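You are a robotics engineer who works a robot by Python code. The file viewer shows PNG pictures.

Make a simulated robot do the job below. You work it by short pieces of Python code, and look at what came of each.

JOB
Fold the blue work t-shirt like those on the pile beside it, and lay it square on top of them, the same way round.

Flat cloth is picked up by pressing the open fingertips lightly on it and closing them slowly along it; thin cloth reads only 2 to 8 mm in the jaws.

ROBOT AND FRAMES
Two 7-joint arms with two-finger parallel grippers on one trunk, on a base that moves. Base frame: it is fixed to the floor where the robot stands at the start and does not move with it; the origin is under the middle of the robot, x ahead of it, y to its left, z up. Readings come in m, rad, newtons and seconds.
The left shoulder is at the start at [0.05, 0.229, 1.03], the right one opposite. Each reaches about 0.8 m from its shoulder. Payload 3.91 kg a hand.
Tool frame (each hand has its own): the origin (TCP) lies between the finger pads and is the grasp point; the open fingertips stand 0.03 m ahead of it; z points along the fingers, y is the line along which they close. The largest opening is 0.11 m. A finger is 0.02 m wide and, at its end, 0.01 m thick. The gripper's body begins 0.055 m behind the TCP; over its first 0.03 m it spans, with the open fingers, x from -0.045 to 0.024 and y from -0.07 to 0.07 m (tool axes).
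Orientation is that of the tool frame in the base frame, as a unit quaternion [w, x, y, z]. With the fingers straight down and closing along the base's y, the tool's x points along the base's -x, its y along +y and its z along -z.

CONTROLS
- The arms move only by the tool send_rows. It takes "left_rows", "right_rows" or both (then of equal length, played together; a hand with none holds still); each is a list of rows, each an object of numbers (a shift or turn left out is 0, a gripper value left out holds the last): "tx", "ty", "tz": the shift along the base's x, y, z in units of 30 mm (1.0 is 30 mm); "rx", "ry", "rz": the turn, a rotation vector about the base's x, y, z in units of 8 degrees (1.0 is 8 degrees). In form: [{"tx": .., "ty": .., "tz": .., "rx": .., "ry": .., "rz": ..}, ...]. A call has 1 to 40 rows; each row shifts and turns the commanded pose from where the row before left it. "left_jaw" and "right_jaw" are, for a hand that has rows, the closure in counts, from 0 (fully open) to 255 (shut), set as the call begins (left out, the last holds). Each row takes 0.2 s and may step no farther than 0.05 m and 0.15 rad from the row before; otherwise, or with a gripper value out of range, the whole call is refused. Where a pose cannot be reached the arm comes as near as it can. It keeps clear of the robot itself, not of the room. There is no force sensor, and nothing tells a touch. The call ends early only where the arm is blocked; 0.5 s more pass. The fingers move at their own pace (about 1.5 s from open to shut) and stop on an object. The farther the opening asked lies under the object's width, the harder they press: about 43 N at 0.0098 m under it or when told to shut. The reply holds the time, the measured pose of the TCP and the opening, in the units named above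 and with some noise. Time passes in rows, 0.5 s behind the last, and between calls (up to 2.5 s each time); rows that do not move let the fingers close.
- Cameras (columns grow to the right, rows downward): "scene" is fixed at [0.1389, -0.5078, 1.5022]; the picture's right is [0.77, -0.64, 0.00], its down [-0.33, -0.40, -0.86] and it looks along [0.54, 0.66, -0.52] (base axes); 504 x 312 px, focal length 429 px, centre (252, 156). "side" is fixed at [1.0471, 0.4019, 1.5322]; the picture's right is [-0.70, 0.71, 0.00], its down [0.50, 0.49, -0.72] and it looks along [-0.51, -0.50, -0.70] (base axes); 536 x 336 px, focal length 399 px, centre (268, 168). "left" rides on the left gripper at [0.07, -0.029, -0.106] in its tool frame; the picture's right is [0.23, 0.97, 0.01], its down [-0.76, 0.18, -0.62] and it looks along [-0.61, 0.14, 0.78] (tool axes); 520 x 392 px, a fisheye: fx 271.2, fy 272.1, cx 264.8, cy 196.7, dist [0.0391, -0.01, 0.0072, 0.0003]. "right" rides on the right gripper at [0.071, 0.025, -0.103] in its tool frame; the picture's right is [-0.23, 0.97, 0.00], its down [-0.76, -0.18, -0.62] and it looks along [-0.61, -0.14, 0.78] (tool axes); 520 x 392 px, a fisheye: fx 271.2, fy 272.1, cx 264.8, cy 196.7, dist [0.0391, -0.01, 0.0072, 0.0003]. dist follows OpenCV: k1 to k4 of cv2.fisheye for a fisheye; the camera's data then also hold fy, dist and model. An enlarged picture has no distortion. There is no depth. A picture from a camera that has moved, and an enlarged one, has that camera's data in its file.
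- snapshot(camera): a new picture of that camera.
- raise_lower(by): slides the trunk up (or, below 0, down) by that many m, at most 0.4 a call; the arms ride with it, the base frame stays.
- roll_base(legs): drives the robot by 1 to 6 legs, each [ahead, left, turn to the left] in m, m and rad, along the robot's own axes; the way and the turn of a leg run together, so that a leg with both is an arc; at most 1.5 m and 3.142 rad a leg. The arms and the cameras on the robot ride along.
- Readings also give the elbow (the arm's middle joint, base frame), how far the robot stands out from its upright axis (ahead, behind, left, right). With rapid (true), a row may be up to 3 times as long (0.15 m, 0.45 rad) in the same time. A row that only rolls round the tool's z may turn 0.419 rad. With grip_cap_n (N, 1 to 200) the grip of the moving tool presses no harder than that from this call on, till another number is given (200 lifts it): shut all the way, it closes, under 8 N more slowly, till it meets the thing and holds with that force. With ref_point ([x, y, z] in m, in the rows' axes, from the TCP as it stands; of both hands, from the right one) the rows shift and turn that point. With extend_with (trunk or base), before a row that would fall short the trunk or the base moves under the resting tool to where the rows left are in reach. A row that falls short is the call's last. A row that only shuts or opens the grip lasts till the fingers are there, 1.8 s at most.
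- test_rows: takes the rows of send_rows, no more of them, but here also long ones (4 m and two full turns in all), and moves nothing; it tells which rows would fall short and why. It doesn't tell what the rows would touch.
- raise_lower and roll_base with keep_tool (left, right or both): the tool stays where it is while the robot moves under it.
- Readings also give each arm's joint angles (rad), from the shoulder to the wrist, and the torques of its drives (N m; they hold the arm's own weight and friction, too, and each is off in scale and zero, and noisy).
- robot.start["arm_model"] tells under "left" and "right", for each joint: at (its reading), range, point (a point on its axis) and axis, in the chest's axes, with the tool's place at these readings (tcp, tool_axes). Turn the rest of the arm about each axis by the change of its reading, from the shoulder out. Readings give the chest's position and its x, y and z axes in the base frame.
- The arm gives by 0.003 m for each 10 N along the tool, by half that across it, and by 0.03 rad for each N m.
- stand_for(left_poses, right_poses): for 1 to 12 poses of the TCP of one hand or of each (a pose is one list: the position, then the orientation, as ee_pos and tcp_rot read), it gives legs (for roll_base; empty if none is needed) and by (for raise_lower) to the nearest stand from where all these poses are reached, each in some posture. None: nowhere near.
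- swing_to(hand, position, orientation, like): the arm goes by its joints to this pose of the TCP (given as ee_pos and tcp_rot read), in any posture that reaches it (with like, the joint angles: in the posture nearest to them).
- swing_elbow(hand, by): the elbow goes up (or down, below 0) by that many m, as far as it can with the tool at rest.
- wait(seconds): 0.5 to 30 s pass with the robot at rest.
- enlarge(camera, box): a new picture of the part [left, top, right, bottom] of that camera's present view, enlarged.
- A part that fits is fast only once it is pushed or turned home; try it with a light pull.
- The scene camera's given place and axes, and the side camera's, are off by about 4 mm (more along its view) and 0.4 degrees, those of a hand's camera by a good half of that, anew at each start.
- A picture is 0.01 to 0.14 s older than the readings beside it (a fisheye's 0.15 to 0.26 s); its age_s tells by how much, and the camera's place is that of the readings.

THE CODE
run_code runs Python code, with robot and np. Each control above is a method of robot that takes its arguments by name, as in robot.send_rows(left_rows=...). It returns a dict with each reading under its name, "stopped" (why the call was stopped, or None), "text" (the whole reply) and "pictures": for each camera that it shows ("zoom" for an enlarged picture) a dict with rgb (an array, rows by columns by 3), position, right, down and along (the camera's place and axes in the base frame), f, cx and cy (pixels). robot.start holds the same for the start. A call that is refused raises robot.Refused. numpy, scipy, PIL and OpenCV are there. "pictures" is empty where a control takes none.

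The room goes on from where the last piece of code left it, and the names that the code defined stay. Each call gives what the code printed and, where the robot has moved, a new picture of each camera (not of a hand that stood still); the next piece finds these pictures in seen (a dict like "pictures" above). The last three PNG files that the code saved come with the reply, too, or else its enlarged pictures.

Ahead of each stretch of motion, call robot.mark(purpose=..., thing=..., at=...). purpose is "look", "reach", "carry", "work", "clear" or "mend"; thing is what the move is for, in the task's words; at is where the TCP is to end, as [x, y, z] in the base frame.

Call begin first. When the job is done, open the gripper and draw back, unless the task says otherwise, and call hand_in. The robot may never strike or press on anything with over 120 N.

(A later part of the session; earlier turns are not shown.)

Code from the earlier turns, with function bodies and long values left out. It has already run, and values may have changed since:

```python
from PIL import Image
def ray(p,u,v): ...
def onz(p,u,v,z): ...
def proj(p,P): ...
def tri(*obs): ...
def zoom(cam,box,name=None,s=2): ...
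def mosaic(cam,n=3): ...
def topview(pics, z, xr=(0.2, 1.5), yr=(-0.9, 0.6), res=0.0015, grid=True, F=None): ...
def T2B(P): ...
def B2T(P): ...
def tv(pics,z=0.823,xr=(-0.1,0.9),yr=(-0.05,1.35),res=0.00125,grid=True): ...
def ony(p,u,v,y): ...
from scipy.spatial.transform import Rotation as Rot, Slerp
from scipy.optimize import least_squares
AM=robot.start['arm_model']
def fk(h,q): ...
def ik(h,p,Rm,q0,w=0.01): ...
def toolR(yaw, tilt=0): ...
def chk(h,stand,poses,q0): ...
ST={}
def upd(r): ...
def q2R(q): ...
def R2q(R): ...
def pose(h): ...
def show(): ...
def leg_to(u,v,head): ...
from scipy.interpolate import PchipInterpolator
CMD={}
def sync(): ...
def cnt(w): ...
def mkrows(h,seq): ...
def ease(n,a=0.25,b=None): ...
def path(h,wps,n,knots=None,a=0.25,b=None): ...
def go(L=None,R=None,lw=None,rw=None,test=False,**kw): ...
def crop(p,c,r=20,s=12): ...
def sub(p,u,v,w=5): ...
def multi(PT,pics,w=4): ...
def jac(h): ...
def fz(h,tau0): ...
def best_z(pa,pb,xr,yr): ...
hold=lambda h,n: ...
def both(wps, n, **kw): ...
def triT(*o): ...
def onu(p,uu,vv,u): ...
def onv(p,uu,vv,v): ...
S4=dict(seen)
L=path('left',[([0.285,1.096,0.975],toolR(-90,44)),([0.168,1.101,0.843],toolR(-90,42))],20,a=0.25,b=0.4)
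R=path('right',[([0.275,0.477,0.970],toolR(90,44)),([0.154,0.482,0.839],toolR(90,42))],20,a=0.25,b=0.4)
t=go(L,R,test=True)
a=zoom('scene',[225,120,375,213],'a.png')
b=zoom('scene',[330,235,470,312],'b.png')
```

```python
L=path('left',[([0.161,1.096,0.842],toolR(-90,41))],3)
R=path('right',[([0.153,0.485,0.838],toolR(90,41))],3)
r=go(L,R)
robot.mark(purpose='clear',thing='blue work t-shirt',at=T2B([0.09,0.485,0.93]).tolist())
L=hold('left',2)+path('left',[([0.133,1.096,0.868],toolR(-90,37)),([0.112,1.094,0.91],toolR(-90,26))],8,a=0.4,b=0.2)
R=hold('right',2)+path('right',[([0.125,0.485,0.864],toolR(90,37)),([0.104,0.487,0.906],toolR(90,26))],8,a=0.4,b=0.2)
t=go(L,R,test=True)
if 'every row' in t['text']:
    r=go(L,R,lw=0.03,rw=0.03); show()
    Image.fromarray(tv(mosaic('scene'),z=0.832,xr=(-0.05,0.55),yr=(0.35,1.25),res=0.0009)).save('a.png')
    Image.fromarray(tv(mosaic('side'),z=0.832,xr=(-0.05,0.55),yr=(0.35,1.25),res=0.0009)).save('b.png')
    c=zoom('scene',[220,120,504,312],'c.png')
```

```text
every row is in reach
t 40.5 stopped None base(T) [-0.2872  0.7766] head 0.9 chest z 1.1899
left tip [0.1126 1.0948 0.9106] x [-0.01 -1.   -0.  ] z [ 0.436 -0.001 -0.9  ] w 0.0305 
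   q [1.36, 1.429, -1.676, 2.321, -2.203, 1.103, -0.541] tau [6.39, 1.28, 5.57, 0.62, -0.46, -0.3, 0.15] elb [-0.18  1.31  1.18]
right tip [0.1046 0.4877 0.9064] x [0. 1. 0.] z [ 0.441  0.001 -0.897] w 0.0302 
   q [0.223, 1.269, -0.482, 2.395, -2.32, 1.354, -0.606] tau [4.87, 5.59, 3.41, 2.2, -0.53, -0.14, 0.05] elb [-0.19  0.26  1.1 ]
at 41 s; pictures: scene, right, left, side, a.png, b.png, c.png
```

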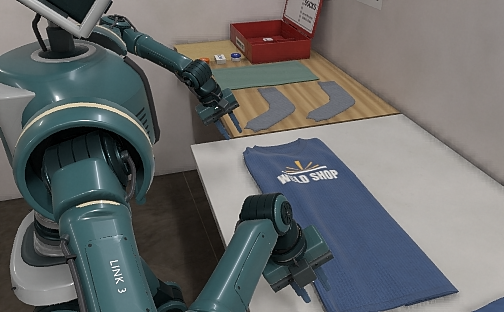

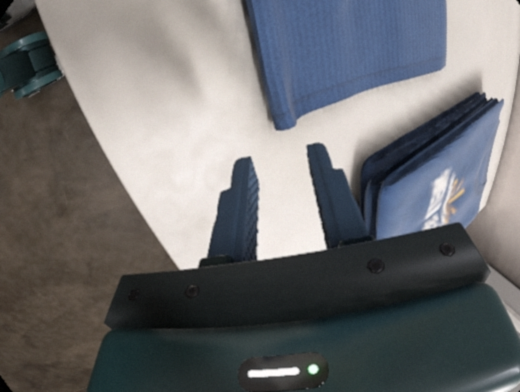

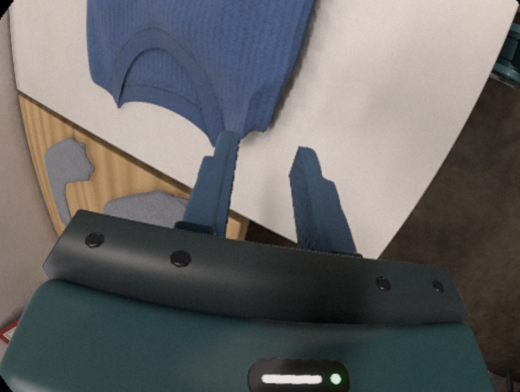

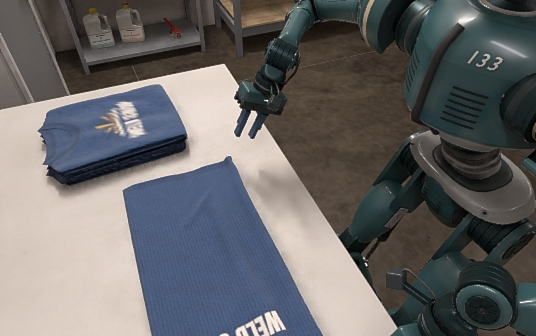

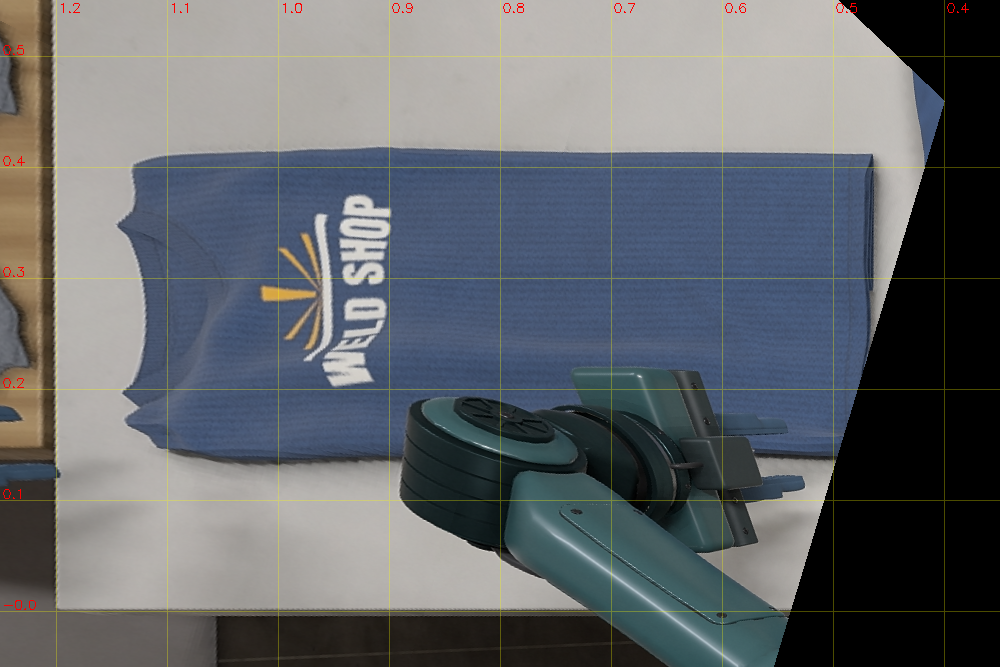

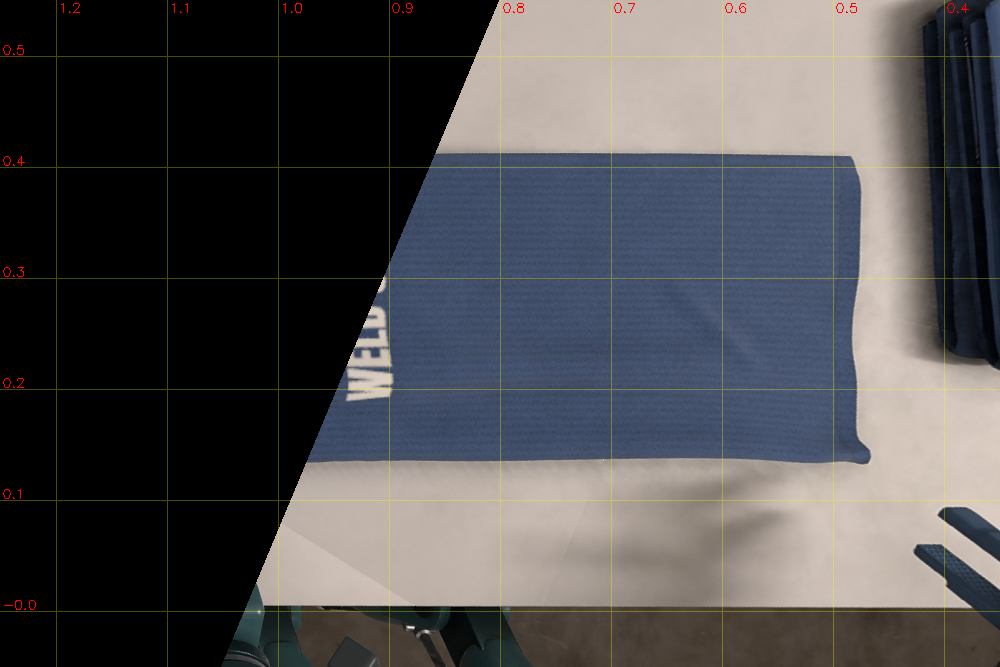

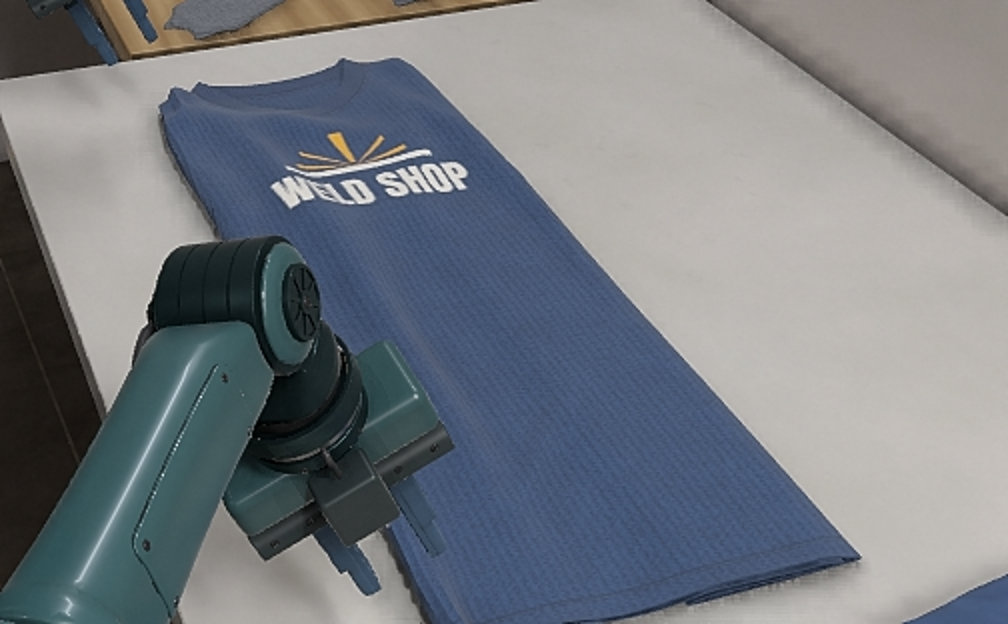

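```python
a=zoom('scene',[235,128,345,200],'a.png')
Image.fromarray(tv([seen['left']],z=0.836,xr=(0.05,0.5),yr=(0.9,1.25),res=0.0005)).save('b.png')
def chk2(h,base,poses,q0):
    u,v,hd,zc=base; Rb=Rot.from_euler('z',hd,degrees=True).as_matrix(); q=np.array(q0,float)
    for tip,R in poses:
        p=Rb.T@(np.array(tip)-0.03*R[:,2]-np.array([u,v,zc]))
        q,e,er=ik(h,p,Rb.T@R,q)
        print(h,np.round(tip,2),'q',np.round(q,2),'err %.3f %.2f'%(e,er),'elb',np.round(Rb@fk(h,q)[2][3]+[u,v,zc],2))
    return q
B2=(-0.235,0.73,22,1.19)
ql=chk2('left',B2,[([0.159,0.788,0.95],toolR(0)),([0.159,0.788,0.825],toolR(0)),([0.15,0.79,1.05],toolR(0)),([0.14,0.82,1.2],toolR(-15)),([0.16,1.02,1.26],toolR(-68))],[1.6,0.6,-1.9,1.5,-1.4,1.2,0.5])
qr=chk2('right',B2,[([0.39,0.788,0.95],toolR(0)),([0.39,0.788,0.825],toolR(0)),([0.38,0.79,1.05],toolR(0)),([0.36,0.76,1.2],toolR(-15)),([0.25,0.81,1.26],toolR(-68))],[1.6,0.6,-1.9,1.5,-1.4,1.2,0.5])
B3=(-0.235,0.26,0,1.19)
for h,v,q in(('left',0.376,ql),('right',0.144,qr)):
    chk2(h,B3,[([0.25,v,1.26],toolR(-90,30)),([0.58,v,1.24],toolR(-90,65)),([0.4,v,1.05],toolR(-90,55)),([0.255,v,0.9],toolR(-90,55)),([0.255,v,0.9],toolR(-90,45))],q)
```

```text
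left [0.16 0.79 0.95] q [ 1.75 -0.04 -1.82  1.53 -1.38  1.32  1.14] err 0.000 0.00 elb [0.02 1.05 1.24]
left [0.16 0.79 0.82] q [ 1.53 -0.11 -2.    1.42 -1.55  1.14  1.15] err 0.000 0.00 elb [0.03 1.03 1.17]
left [0.15 0.79 1.05] q [ 1.9   0.   -1.67  1.55 -1.24  1.49  1.13] err 0.000 0.00 elb [0.01 1.05 1.29]
left [0.14 0.82 1.2 ] q [ 2.09  0.06 -1.45  1.39 -1.08  1.79  0.77] err 0.000 0.00 elb [-0.02  1.06  1.35]
left [0.16 1.02 1.26] q [ 2.12  0.38 -1.49  1.2  -1.16  2.01 -0.64] err 0.000 0.00 elb [-0.08  1.14  1.35]
right [0.39 0.79 0.95] q [ 1.69  0.38 -1.9   1.01 -1.32  1.39  0.97] err 0.000 0.00 elb [0.21 0.56 1.22]
right [0.39 0.79 0.82] q [ 1.46  0.31 -1.94  0.85 -1.37  1.2   0.91] err 0.000 0.00 elb [0.2  0.58 1.15]
right [0.38 0.79 1.05] q [ 1.85  0.39 -1.85  1.02 -1.26  1.56  0.98] err 0.000 0.00 elb [0.2  0.55 1.27]
right [0.36 0.76 1.2 ] q [ 2.1   0.39 -1.81  0.93 -1.16  1.84  1.19] err 0.000 0.00 elb [0.17 0.54 1.33]
right [0.25 0.81 1.26] q [ 2.34  0.31 -1.89  1.16 -0.88  1.82  2.38] err 0.000 0.00 elb [0.13 0.55 1.39]
left [0.25 0.38 1.26] q [ 2.15  0.57 -1.45  1.71 -1.5   1.71 -0.42] err 0.000 0.00 elb [0.04 0.64 1.34]
left [0.58 0.38 1.24] q [ 1.86  0.1  -1.72  0.6  -1.97  0.78 -0.83] err 0.000 0.00 elb [0.11 0.5  1.28]
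left [0.4  0.38 1.05] q [ 1.71  0.57 -1.79  1.76 -2.45  1.14 -0.1 ] err 0.000 0.00 elb [0.08 0.64 1.22]
left [0.26 0.38 0.9 ] q [ 1.71  0.44 -2.35  2.14 -2.86  1.34  0.65] err 0.000 0.00 elb [0.1  0.61 1.22]
left [0.26 0.38 0.9 ] q [ 1.78  0.47 -2.3   2.12 -2.62  1.18  0.52] err 0.000 0.00 elb [0.09 0.62 1.24]
right [0.25 0.14 1.26] q [ 2.47  0.54 -1.87  1.7  -1.26  1.44  2.66] err 0.000 0.00 elb [-0.01 -0.11  1.4 ]
right [0.58 0.14 1.24] q [ 1.97  0.07 -2.08  0.6  -1.65  0.67  2.35] err 0.000 0.00 elb [0.11 0.03 1.3 ]
right [0.4  0.14 1.05] q [ 1.66  0.58 -1.72  1.76 -2.47  1.17  3.  ] err 0.000 0.00 elb [ 0.08 -0.12  1.21]
right [0.26 0.14 0.9 ] q [ 1.04  0.7  -1.48  2.13 -2.86  1.43  3.  ] err 0.011 0.14 elb [ 0.03 -0.15  1.07]
right [0.26 0.14 0.9 ] q [ 1.01  0.68 -1.44  2.12 -2.83  1.47  3.  ] err 0.000 0.00 elb [ 0.03 -0.15  1.06]
at 41 s; pictures: a.png, b.png
```

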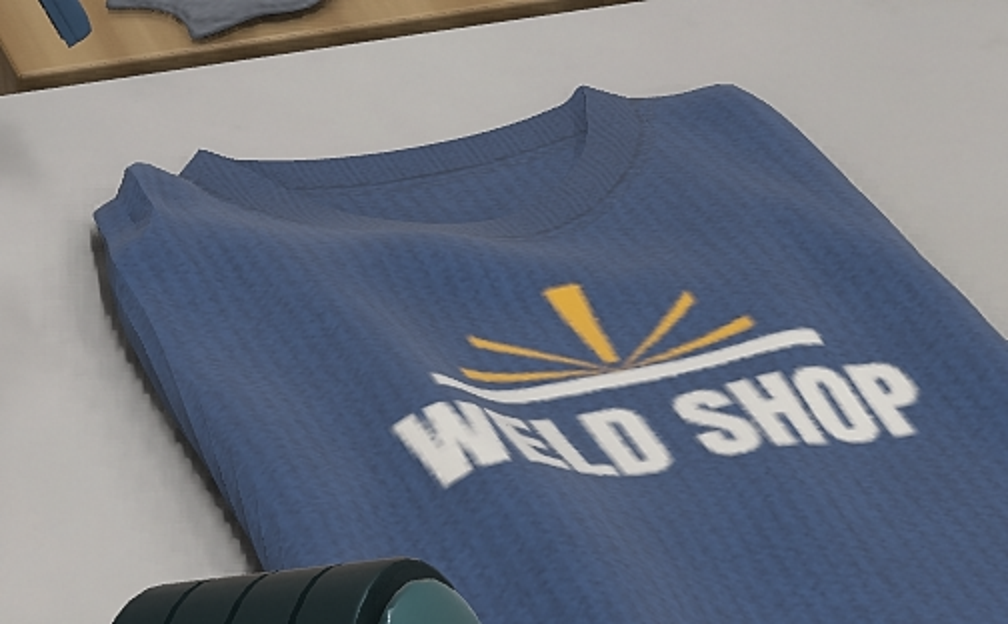

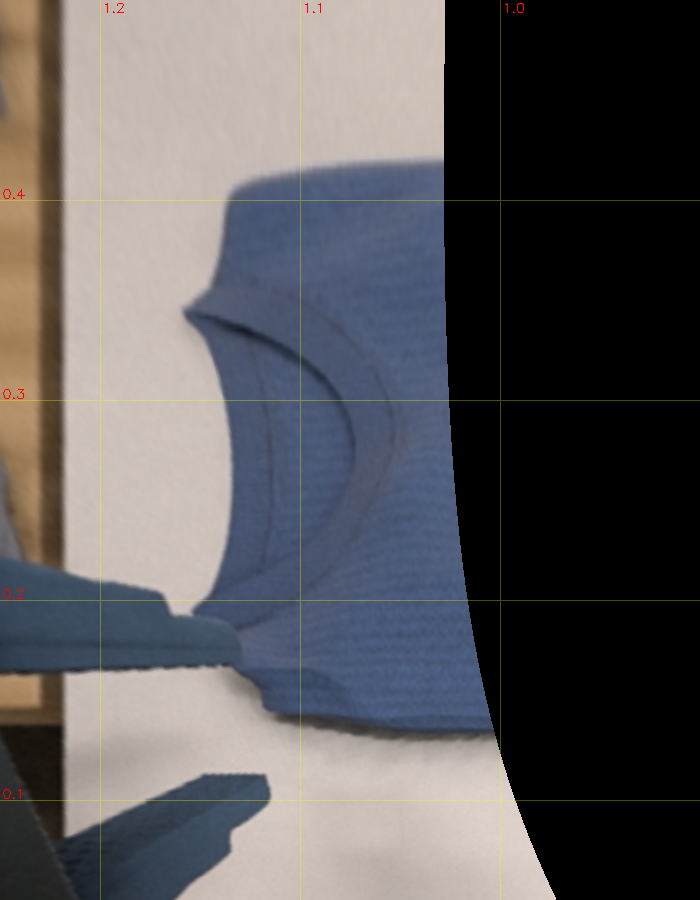

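```python
def margin(h,base,tip,R,q0):
    u,v,hd,zc=base; Rb=Rot.from_euler('z',hd,degrees=True).as_matrix()
    p=Rb.T@(np.array(tip)-0.03*R[:,2]-np.array([u,v,zc])); Rm=Rb.T@R
    rg=np.array(AM[h]['range'])
    def f(q):
        a,b,_=fk(h,q); m=np.minimum(q-rg[:,0],rg[:,1]-q)
        return np.r_[(a-p)*50,Rot.from_matrix(b@Rm.T).as_rotvec()*10,0.3*np.maximum(0,0.4-m)**2*3,0.002*(q-q0)]
    s=least_squares(f,np.clip(q0,rg[:,0]+.01,rg[:,1]-.01),bounds=(rg[:,0],rg[:,1]),max_nfev=80); q=s.x
    return np.round(q,2),round(float(np.minimum(q-rg[:,0],rg[:,1]-q).min()),2),round(float(np.linalg.norm(s.fun[:6])),3)
for zc in(1.12,1.19,1.26):
  for vb in(0.2,0.26):
    B=(-0.24,vb,0,zc); print(B)
    for tilt in(40,50):
        print('  L',tilt,margin('left',B,[0.255,0.376,0.9],toolR(-90,tilt),np.array([1.5,.6,-1.9,2.1,-2.5,1.2,0.3])))
        print('  R',tilt,margin('right',B,[0.255,0.144,0.9],toolR(-90,tilt),np.array([1.0,.6,-1.4,2.1,-2.5,1.2,2.8])))
```

```text
(-0.24, 0.2, 0, 1.12)
  L 40 (array([ 1.68,  0.87, -1.88,  2.2 , -2.37,  1.24, -0.04]), 0.31, 0.0)
  R 40 (array([ 1.01,  0.41, -1.16,  2.04, -2.68,  1.76,  2.82]), 0.18, 0.004)
  L 50 (array([ 1.89,  0.79, -2.23,  2.28, -2.65,  1.18,  0.3 ]), 0.22, 0.002)
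  R 50 (array([ 1.05,  0.46, -1.32,  2.11, -2.86,  1.7 ,  2.95]), 0.01, 0.018)
(-0.24, 0.26, 0, 1.12)
  L 40 (array([ 1.68,  0.66, -1.87,  2.14, -2.35,  1.33,  0.08]), 0.37, 0.0)
  R 40 (array([ 0.96,  0.6 , -1.09,  2.14, -2.63,  1.69,  2.76]), 0.23, 0.002)
  L 50 (array([ 1.9 ,  0.53, -2.22,  2.21, -2.55,  1.25,  0.45]), 0.3, 0.0)
  R 50 (array([ 1.  ,  0.67, -1.26,  2.21, -2.83,  1.6 ,  2.89]), 0.04, 0.015)
(-0.24, 0.2, 0, 1.19)
  L 40 (array([ 1.73,  0.75, -2.2 ,  2.13, -2.56,  1.08,  0.21]), 0.31, 0.0)
  R 40 (array([ 0.94,  0.45, -1.3 ,  1.97, -2.79,  1.6 ,  2.89]), 0.07, 0.011)
  L 50 (array([ 1.73,  0.71, -2.32,  2.18, -2.85,  1.16,  0.45]), 0.01, 0.018)
  R 50 (array([ 1.03,  0.49, -1.45,  2.01, -2.86,  1.54,  3.  ]), 0.0, 0.816)
(-0.24, 0.26, 0, 1.19)
  L 40 (array([ 1.73,  0.53, -2.18,  2.07, -2.49,  1.15,  0.33]), 0.37, 0.0)
  R 40 (array([ 0.9 ,  0.64, -1.25,  2.07, -2.75,  1.52,  2.84]), 0.11, 0.007)
  L 50 (array([ 1.76,  0.45, -2.33,  2.12, -2.74,  1.24,  0.59]), 0.13, 0.006)
  R 50 (array([ 1.02,  0.69, -1.46,  2.11, -2.86,  1.44,  3.  ]), 0.0, 0.623)
(-0.24, 0.2, 0, 1.26)
  L 40 (array([ 1.57,  0.68, -2.26,  2.  , -2.74,  1.03,  0.34]), 0.12, 0.007)
  R 40 (array([ 0.92,  0.45, -1.47,  1.85, -2.86,  1.43,  3.  ]), 0.0, 0.079)
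  L 50 (array([ 1.73,  0.43, -2.57,  2.02, -2.86,  1.11,  0.76]), 0.0, 0.713)
  R 50 (array([ 0.97,  0.47, -1.52,  1.86, -2.86,  1.39,  3.  ]), 0.0, 1.708)
(-0.24, 0.26, 0, 1.26)
  L 40 (array([ 1.59,  0.46, -2.27,  1.95, -2.65,  1.09,  0.45]), 0.21, 0.002)
  R 40 (array([ 0.87,  0.64, -1.41,  1.95, -2.86,  1.35,  2.94]), 0.0, 0.029)
  L 50 (array([ 1.63,  0.33, -2.46,  1.97, -2.86,  1.2 ,  0.76]), 0.0, 0.025)
  R 50 (array([ 0.97,  0.66, -1.53,  1.96, -2.86,  1.29,  3.  ]), 0.0, 1.571)
at 41 s; pictures: none, as the robot has not moved
```

```python
robot.mark(purpose='reach',thing='blue work t-shirt (both long edges at mid length)',at=T2B([0.39,0.79,0.86]).tolist())
lg=leg_to(-0.235,0.73,22); print(lg)
r=upd(robot.roll_base(legs=[lg])); show(); sync()
R0=toolR(0)
L=path('left',[([0.10,0.93,0.95],toolR(-25)),([0.159,0.79,0.93],R0)],16,a=0.2,b=0.3,knots=[0,0.6,1])
R=path('right',[([0.34,0.72,0.95],toolR(40)),([0.39,0.79,0.93],R0)],18,a=0.2,b=0.2,knots=[0,0.64,1])
L=L+[L[-1]]*2
def mx(h,s):
    rw=mkrows(h,s); return max(np.linalg.norm([x['tx'],x['ty'],x['tz']])*0.03 for x in rw),max(np.linalg.norm([x['rx'],x['ry'],x['rz']])*np.radians(8) for x in rw)
print(mx('left',L),mx('right',R))
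t=go(L,R,test=True)
```

```text
[0.042117572498076024, -0.056333304439022874, 0.36752802448803396]
t 42.3 stopped None base(T) [-0.2324  0.7301] head 21.3 chest z 1.1899
left tip [0.0287 1.1675 0.9104] x [ 0.35 -0.94 -0.  ] z [ 0.411  0.154 -0.898] w 0.0305 
   q [1.36, 1.429, -1.676, 2.321, -2.206, 1.103, -0.538] tau [6.98, 1.32, 5.81, 0.84, -0.39, -0.22, 0.12] elb [-0.32  1.27  1.17]
right tip [0.2338 0.596  0.9064] x [-0.35  0.94  0.  ] z [ 0.414  0.156 -0.897] w 0.0302 
   q [0.223, 1.269, -0.482, 2.395, -2.321, 1.354, -0.604] tau [4.43, 6.28, 3.74, 2.13, -0.4, -0.28, 0.0] elb [0.04 0.28 1.1 ]
(np.float64(0.03654925339711693), np.float64(0.12456221056803532)) (np.float64(0.02077368732446548), np.float64(0.1409326813210066))
every row is in reach
at 42 s; pictures: scene, right, left, side
```

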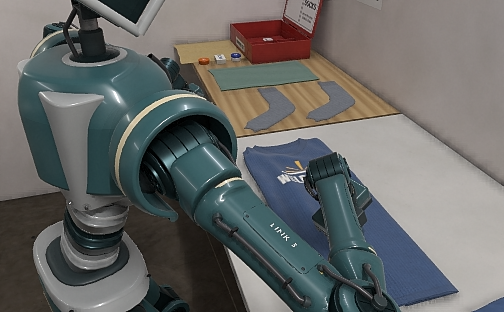

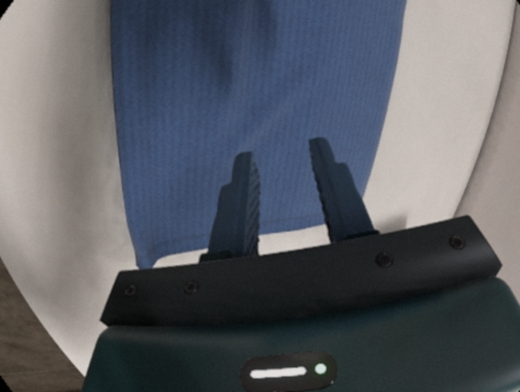

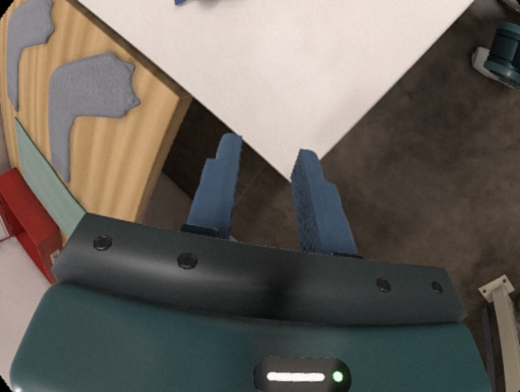

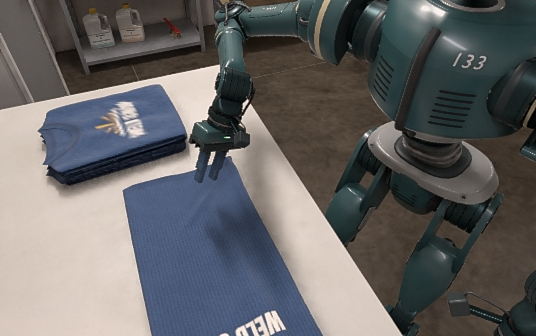

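```python
r=go(L,R,lw=0.07,rw=0.07); show()
S5=dict(seen) if False else None
```

```text
t 46.3 stopped None base(T) [-0.2323  0.73  ] head 21.3 chest z 1.1897
left tip [0.1595 0.7901 0.9297] x [ 1. -0.  0.] z [ 0.  0. -1.] w 0.0697 
   q [1.401, 0.007, -1.517, 1.553, -1.742, 1.62, 1.164] tau [13.76, -0.78, 6.72, 0.87, -0.09, -0.1, 0.08] elb [0.02 1.06 1.14]
right tip [0.3906 0.79   0.9304] x [ 1. -0. -0.] z [-0.     0.002 -1.   ] w 0.07 
   q [1.283, 0.342, -1.1, 1.002, -2.002, 1.719, 0.937] tau [12.38, 0.41, 3.36, 2.22, -0.21, -0.02, -0.1] elb [0.2  0.56 1.11]
at 46 s; pictures: scene, right, left, side
```

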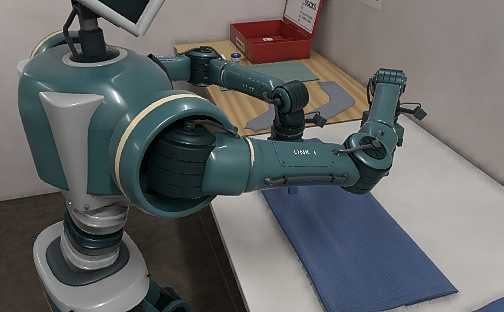

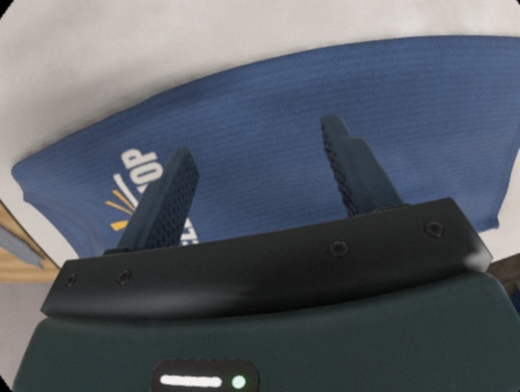

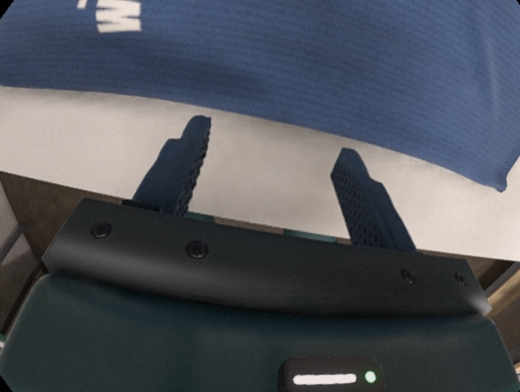

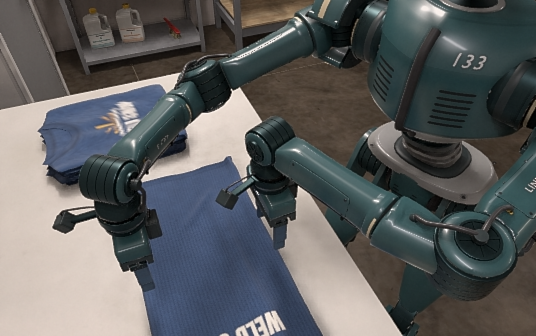

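```python
S5=dict(seen)
Image.fromarray(tv([S5['left']],z=0.832,xr=(-0.05,0.55),yr=(0.35,1.25),res=0.0009)).save('a.png')
Image.fromarray(tv([S5['right']],z=0.828,xr=(-0.05,0.55),yr=(0.35,1.25),res=0.0009)).save('b.png')
```

```text
at 46 s; pictures: a.png, b.png
```

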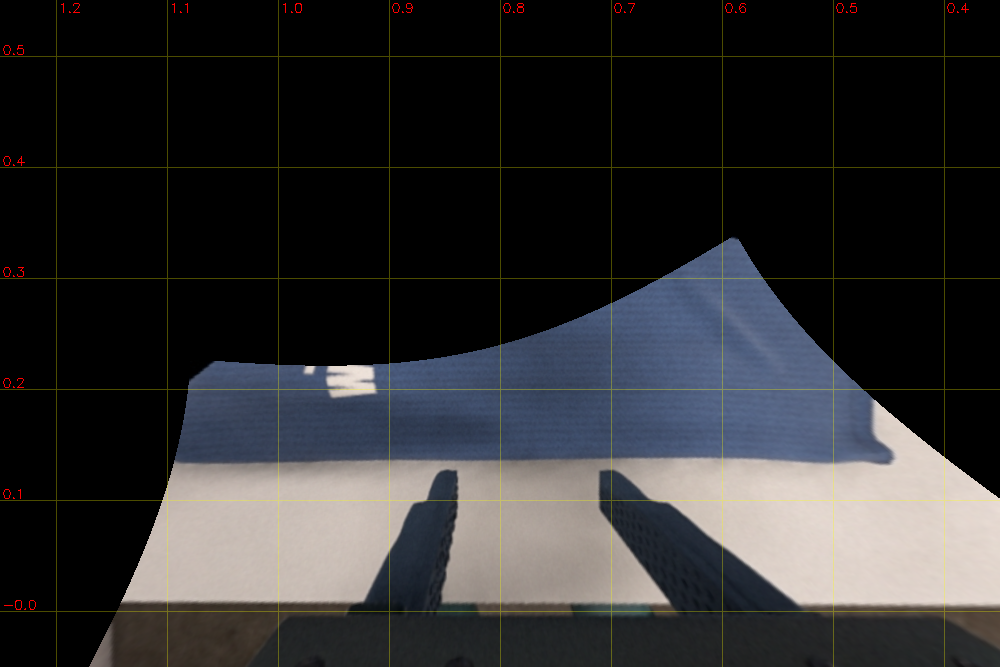

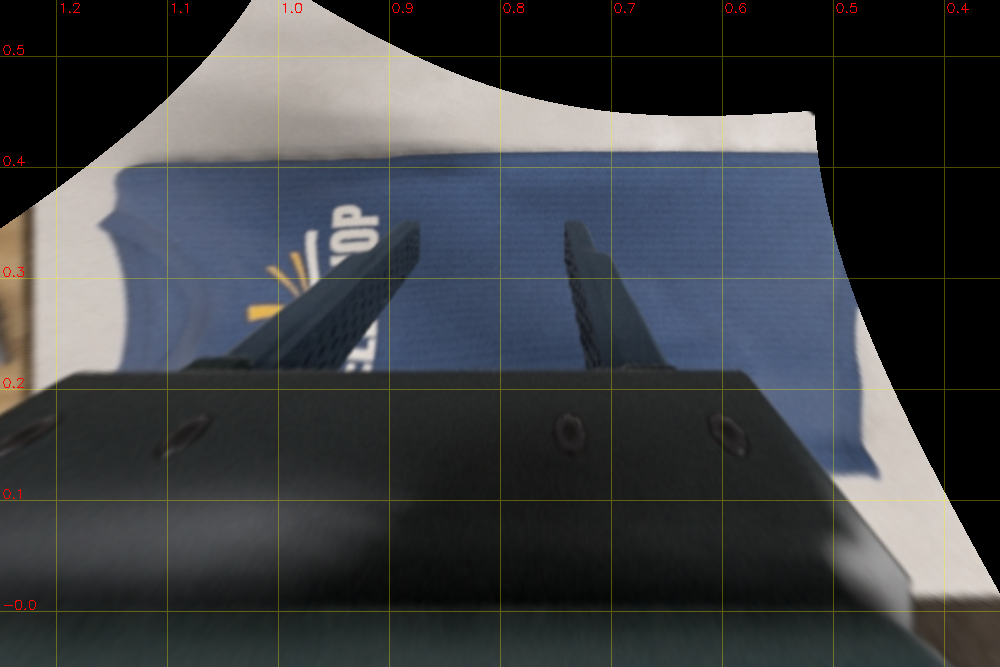

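```python
tau0={h:ST[h+'_joint torques'] for h in('left','right')}
L=path('left',[([0.163,0.795,0.824],R0)],10,a=0.2,b=0.7)
R=path('right',[([0.387,0.795,0.820],R0)],10,a=0.2,b=0.7)
r=go(L,R); show(); print([fz(h,tau0[h]) for h in('left','right')])
a=zoom('side',[120,210,340,336],'a.png')
```

```text
t 48.5 stopped None base(T) [-0.2323  0.73  ] head 21.3 chest z 1.1901
left tip [0.1627 0.7944 0.8269] x [1. 0. 0.] z [ 0.001 -0.004 -1.   ] w 0.0697 
   q [1.244, 0.0, -1.656, 1.442, -1.885, 1.447, 1.101] tau [11.67, -1.79, 4.84, 1.03, -0.14, -0.25, 0.14] elb [0.01 1.05 1.09]
right tip [0.3877 0.7951 0.8222] x [ 1. -0.  0.] z [ 0.001  0.004 -1.   ] w 0.07 
   q [1.143, 0.278, -1.161, 0.848, -2.059, 1.499, 0.878] tau [10.37, 0.61, 2.3, 1.84, -0.09, -0.03, -0.06] elb [0.18 0.58 1.07]
[5.185968768888122, 3.791255901269466]
at 48 s; pictures: scene, right, left, side, a.png
```

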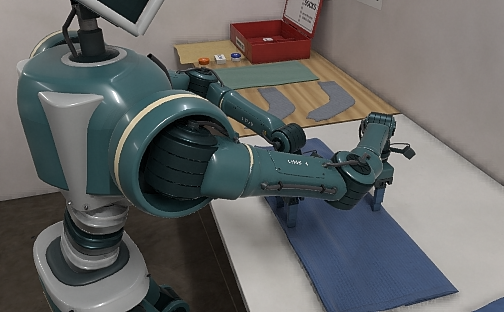

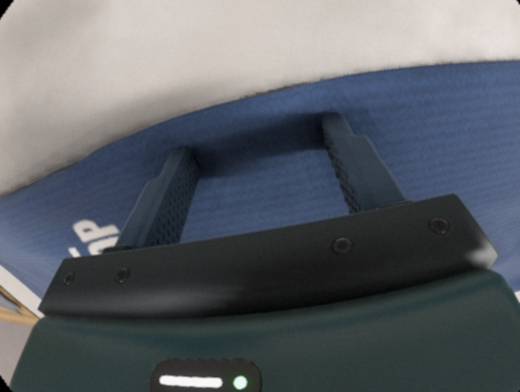

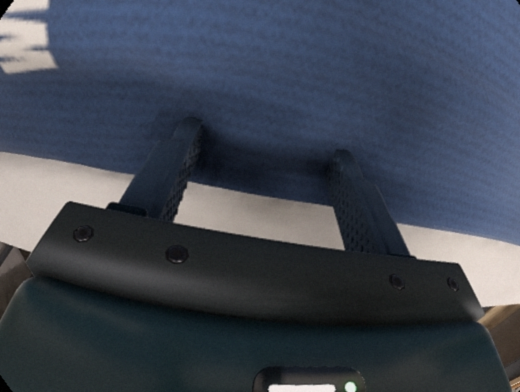

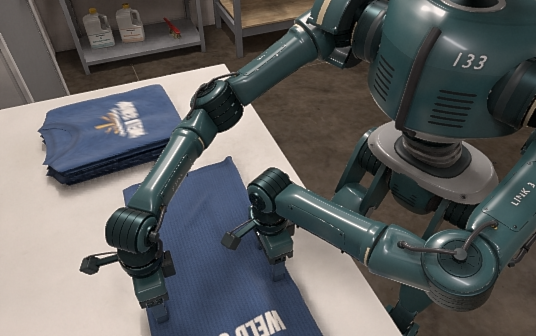

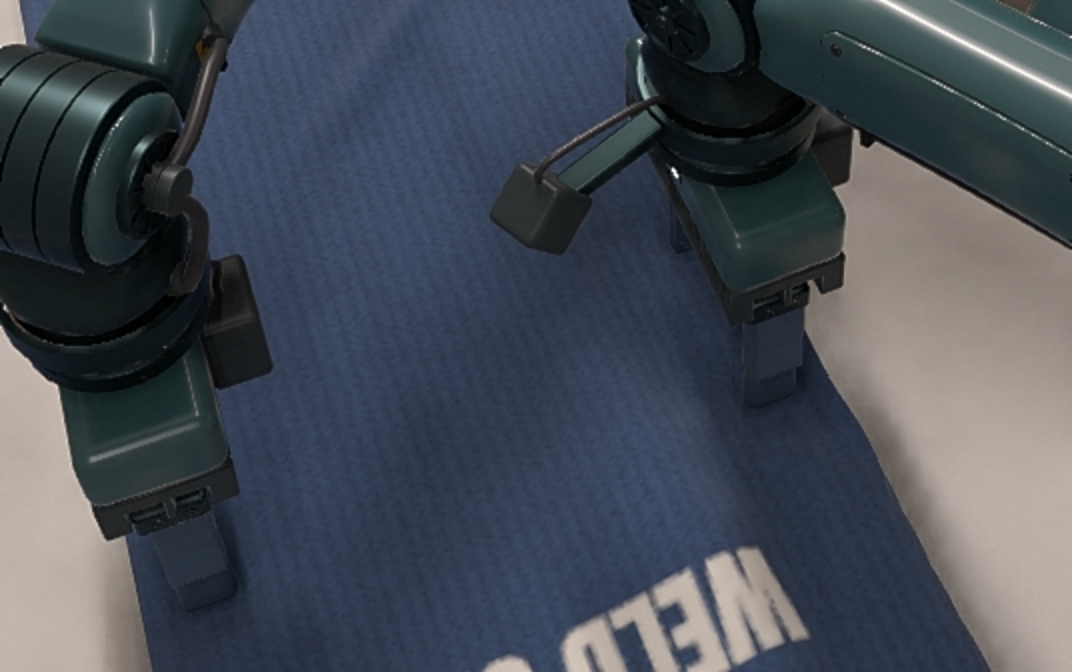

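```python
r=go([(CMD['left'][0]-[0,0,0.0005],R0)]*2,[(CMD['right'][0]-[0,0,0.001],R0)]*2,lw=0,rw=0); show()
a=zoom('side',[120,210,340,336],'a.png')
b=zoom('scene',[255,170,415,270],'b.png')
```

```text
t 50.1 stopped None base(T) [-0.2323  0.73  ] head 21.3 chest z 1.1899
left tip [0.1639 0.795  0.8267] x [1.   0.   0.01] z [ 0.007 -0.007 -1.   ] w 0.0062 
   q [1.244, 0.003, -1.655, 1.445, -1.888, 1.442, 1.101] tau [11.24, -1.98, 4.41, 0.59, -0.04, -0.19, 0.1] elb [0.01 1.05 1.09]
right tip [0.3872 0.7955 0.8222] x [1. 0. 0.] z [ 0.002 -0.002 -1.   ] w 0.0076 
   q [1.147, 0.274, -1.164, 0.845, -2.059, 1.501, 0.876] tau [10.38, 0.61, 2.09, 1.69, -0.04, -0.08, -0.05] elb [0.18 0.58 1.07]
at 50 s; pictures: scene, right, left, side, a.png, b.png
```

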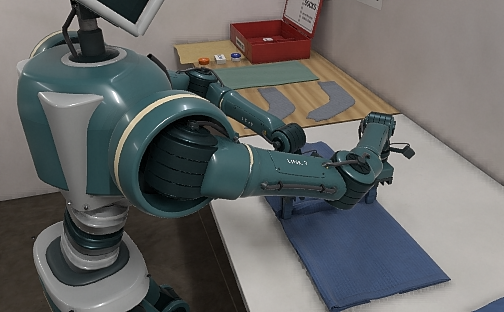

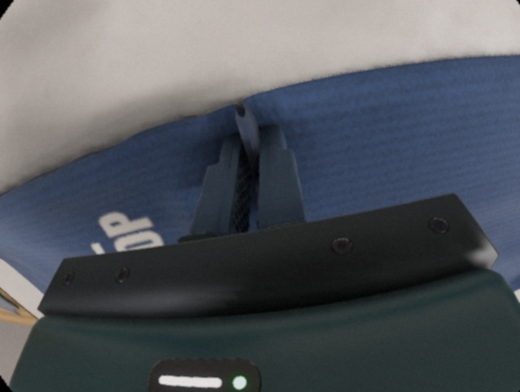

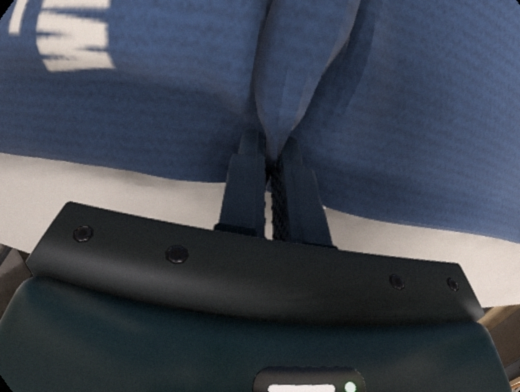

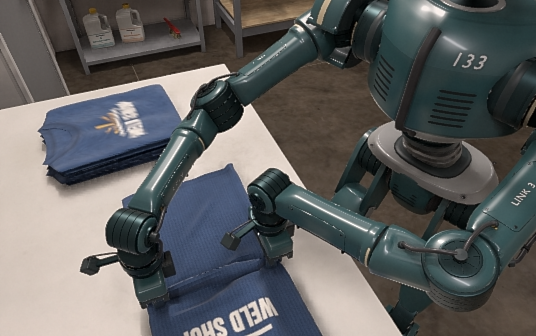

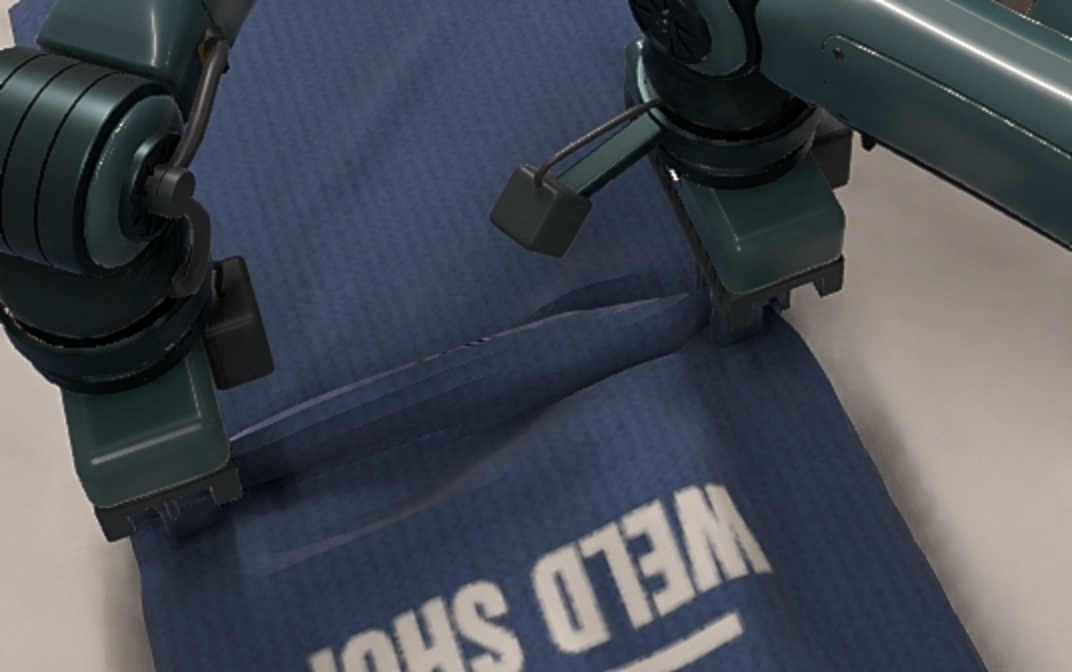

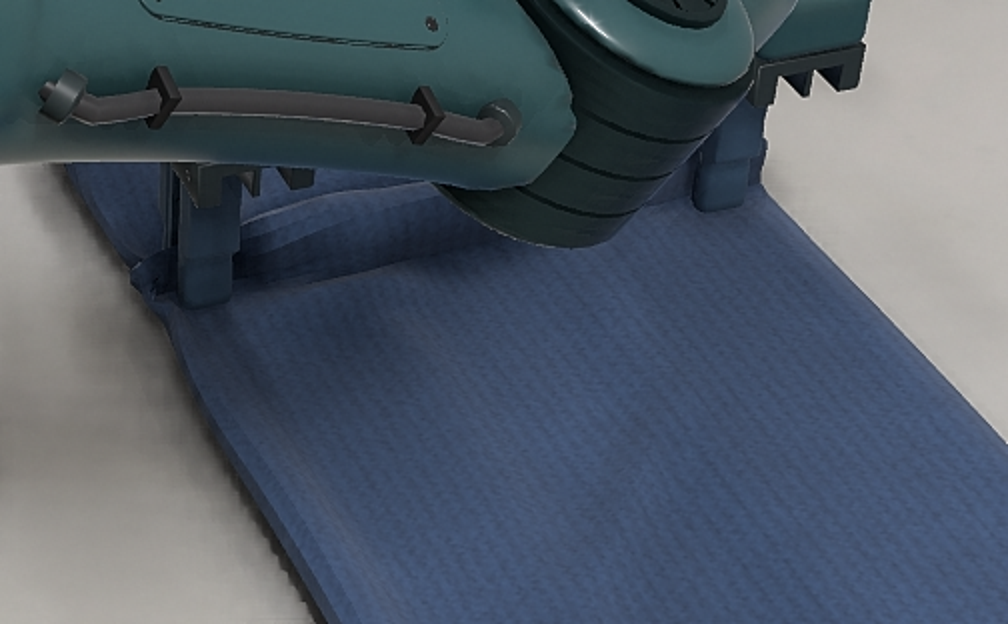

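```python
a=zoom('scene',[262,192,322,230],'a.png')
robot.mark(purpose='work',thing='blue work t-shirt (fold in half)',at=T2B([0.37,0.79,1.25]).tolist())
L=path('left',[([0.160,0.795,0.935],R0)],7,a=0.4,b=0.2)
R=path('right',[([0.388,0.795,0.931],R0)],7,a=0.4,b=0.2)
r=go(L,R); show()
b=zoom('scene',[230,130,450,300],'b.png')
c=zoom('side',[100,150,360,336],'c.png')
```

```text
t 52.4 stopped None base(T) [-0.2323  0.73  ] head 21.3 chest z 1.1897
left tip [0.16   0.7953 0.9351] x [1. 0. 0.] z [ 0.003 -0.005 -1.   ] w 0.0062 
   q [1.412, 0.023, -1.51, 1.567, -1.731, 1.621, 1.161] tau [13.04, -1.68, 6.52, 0.33, -0.08, -0.11, 0.05] elb [0.02 1.06 1.14]
right tip [0.3879 0.7952 0.9311] x [1. 0. 0.] z [ 0.    -0.002 -1.   ] w 0.0076 
   q [1.293, 0.333, -1.122, 0.998, -1.986, 1.716, 0.946] tau [13.03, 1.21, 3.76, 1.93, -0.15, 0.1, -0.07] elb [0.2  0.56 1.12]
at 52 s; pictures: scene, right, left, side, a.png, b.png, c.png
```

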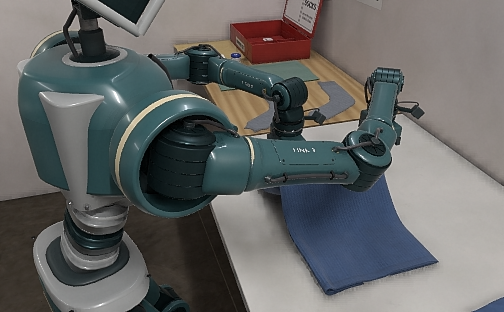

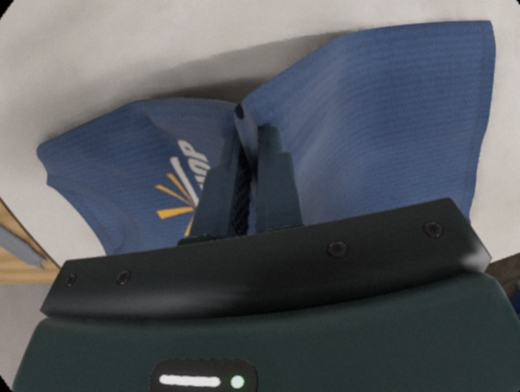

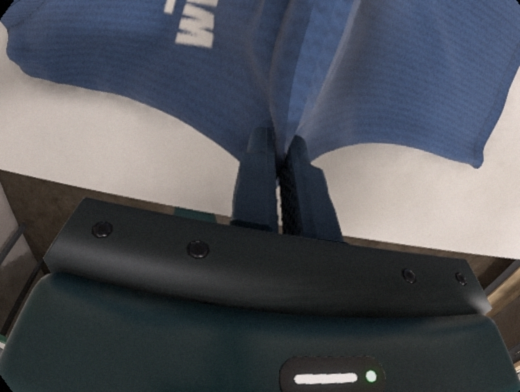

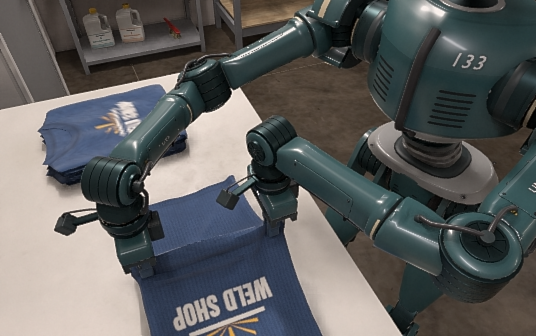

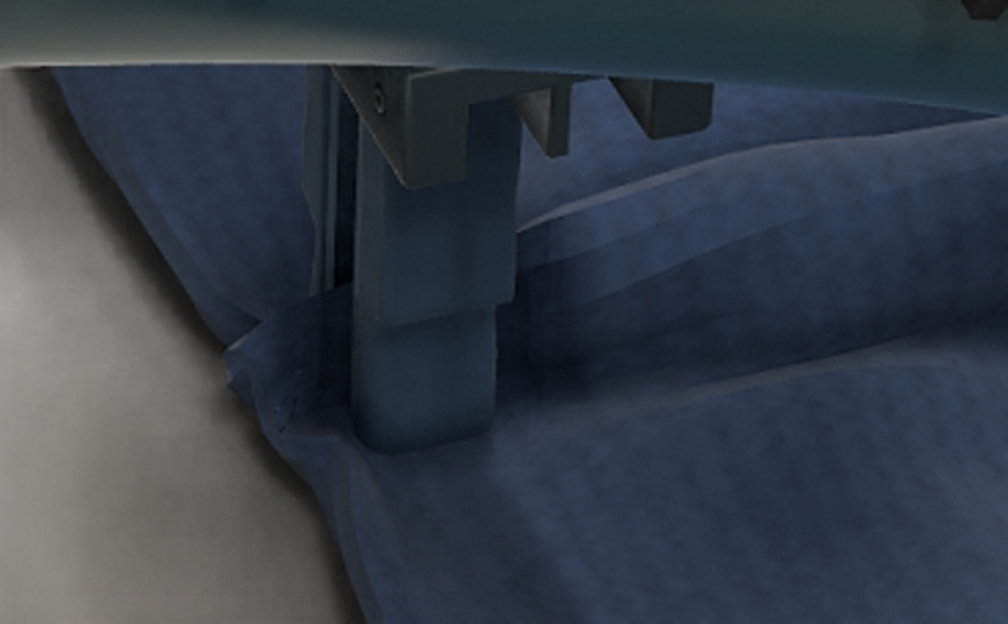

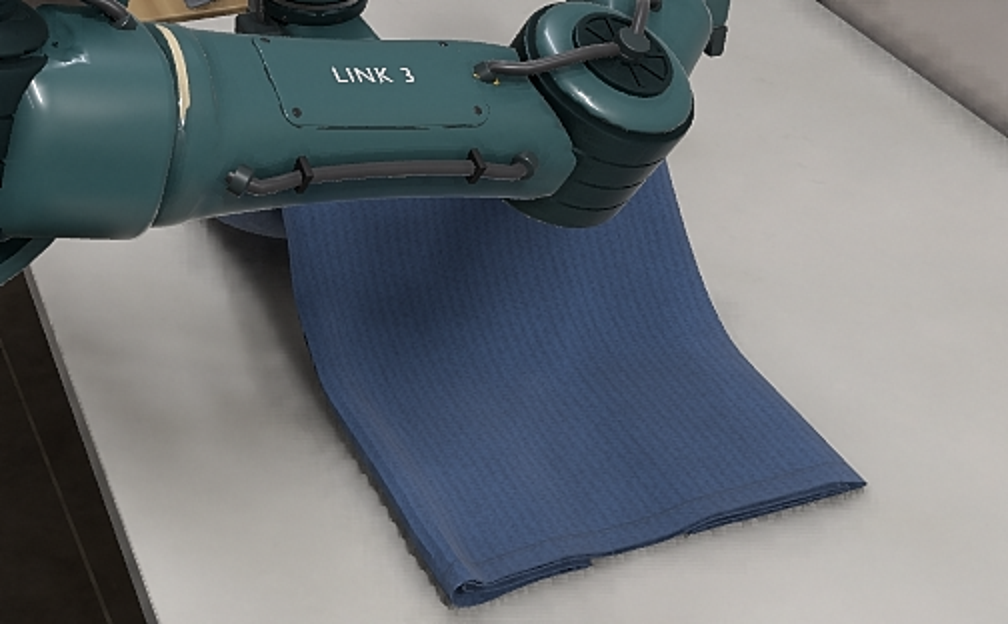

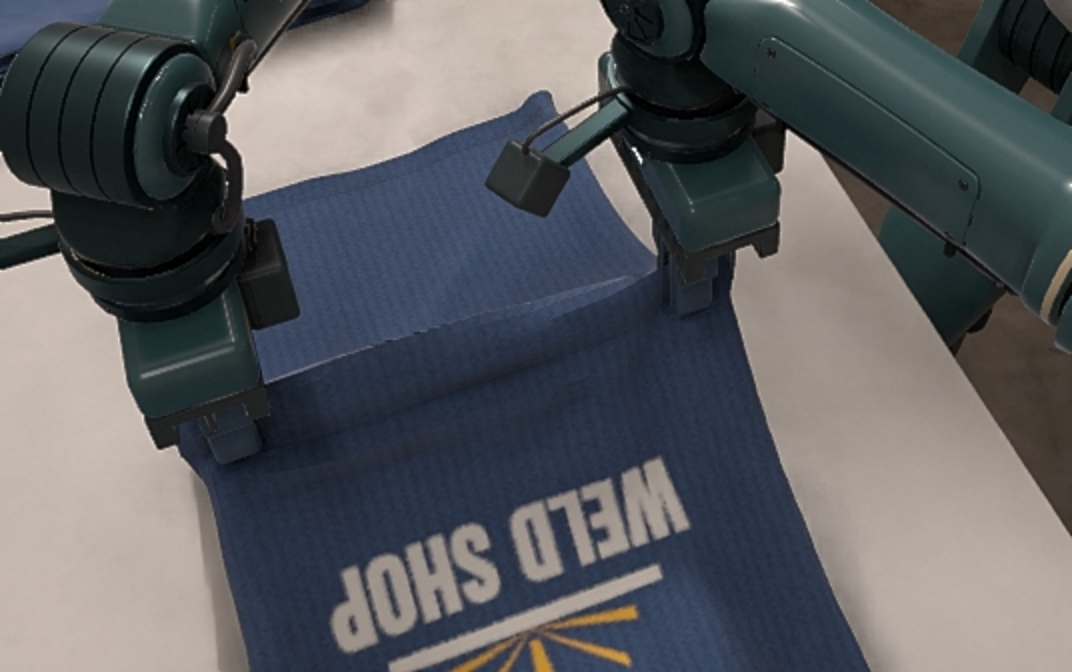

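```python
HS=0.1145
def pairpose(c,psi,tilt):
    Rz=Rot.from_euler('z',psi+90,degrees=True).as_matrix(); R=Rz@toolR(-90,tilt)
    d=HS*np.array([np.cos(np.radians(psi)),np.sin(np.radians(psi)),0]); c=np.array(c,float)
    return (c-d+[0,0,0.002],R),(c+d-[0,0,0.002],R)
PAIR=[0.274,0.795,0.933,0,0]
def pair(wps,n,knots=None,a=0.25,b=None):
    P=np.array([PAIR]+wps,float)
    k=np.r_[0,np.cumsum(np.linalg.norm(np.diff(P*[1,1,1,0.003,0.002],axis=0),axis=1))] if knots is None else np.array(knots,float)
    pp=PchipInterpolator(k/k[-1],P)(np.clip(ease(n,a,b),0,1))
    o=[pairpose(p[:3],p[3],p[4]) for p in pp]
    return [x[0] for x in o],[x[1] for x in o],list(pp[-1])
L,R,nx=pair([[0.272,0.797,1.16,0,0],[0.265,0.81,1.225,-14,4],[0.25,0.86,1.25,-68,20]],34,a=0.12,b=0.25)
print(mx('left',L),mx('right',R))
t=go(L,R,test=True)
```

```text
(np.float64(0.019010365811930274), np.float64(0.10198051223165393)) (np.float64(0.018696700156507613), np.float64(0.10198051223165393))
every row is in reach
at 52 s; pictures: scene, side
```

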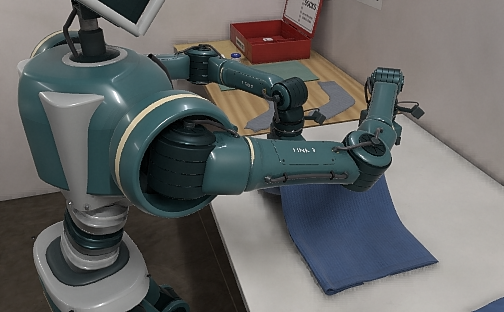

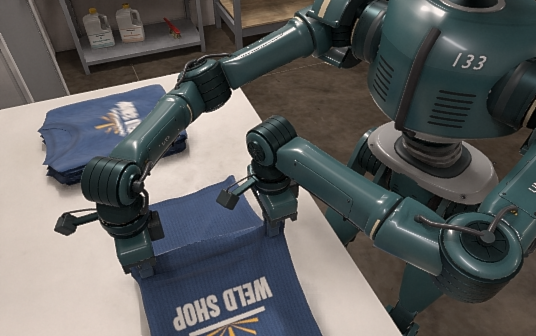

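```python
r=go(L,R); PAIR=nx; show()
a=zoom('scene',[200,0,504,220],'a.png')
b=zoom('side',[60,60,460,336],'b.png')
```

```text
t 59.6 stopped None base(T) [-0.2323  0.73  ] head 21.3 chest z 1.1907
left tip [0.2076 0.9654 1.2521] x [ 0.38 -0.93  0.  ] z [ 0.317  0.126 -0.94 ] w 0.0062 
   q [2.238, 0.337, -1.625, 1.426, -1.283, 1.667, -0.464] tau [13.21, 1.39, 5.57, -3.05, -0.42, -0.21, 0.1] elb [-0.08  1.13  1.37]
right tip [0.2933 0.7547 1.2484] x [ 0.37 -0.93  0.  ] z [ 0.316  0.126 -0.94 ] w 0.0073 
   q [2.131, 0.641, -1.489, 1.567, -1.395, 1.778, 2.517] tau [9.54, 0.1, 4.06, -1.95, -0.4, -0.05, 0.07] elb [0.17 0.46 1.33]
at 60 s; pictures: scene, right, left, side, a.png, b.png
```

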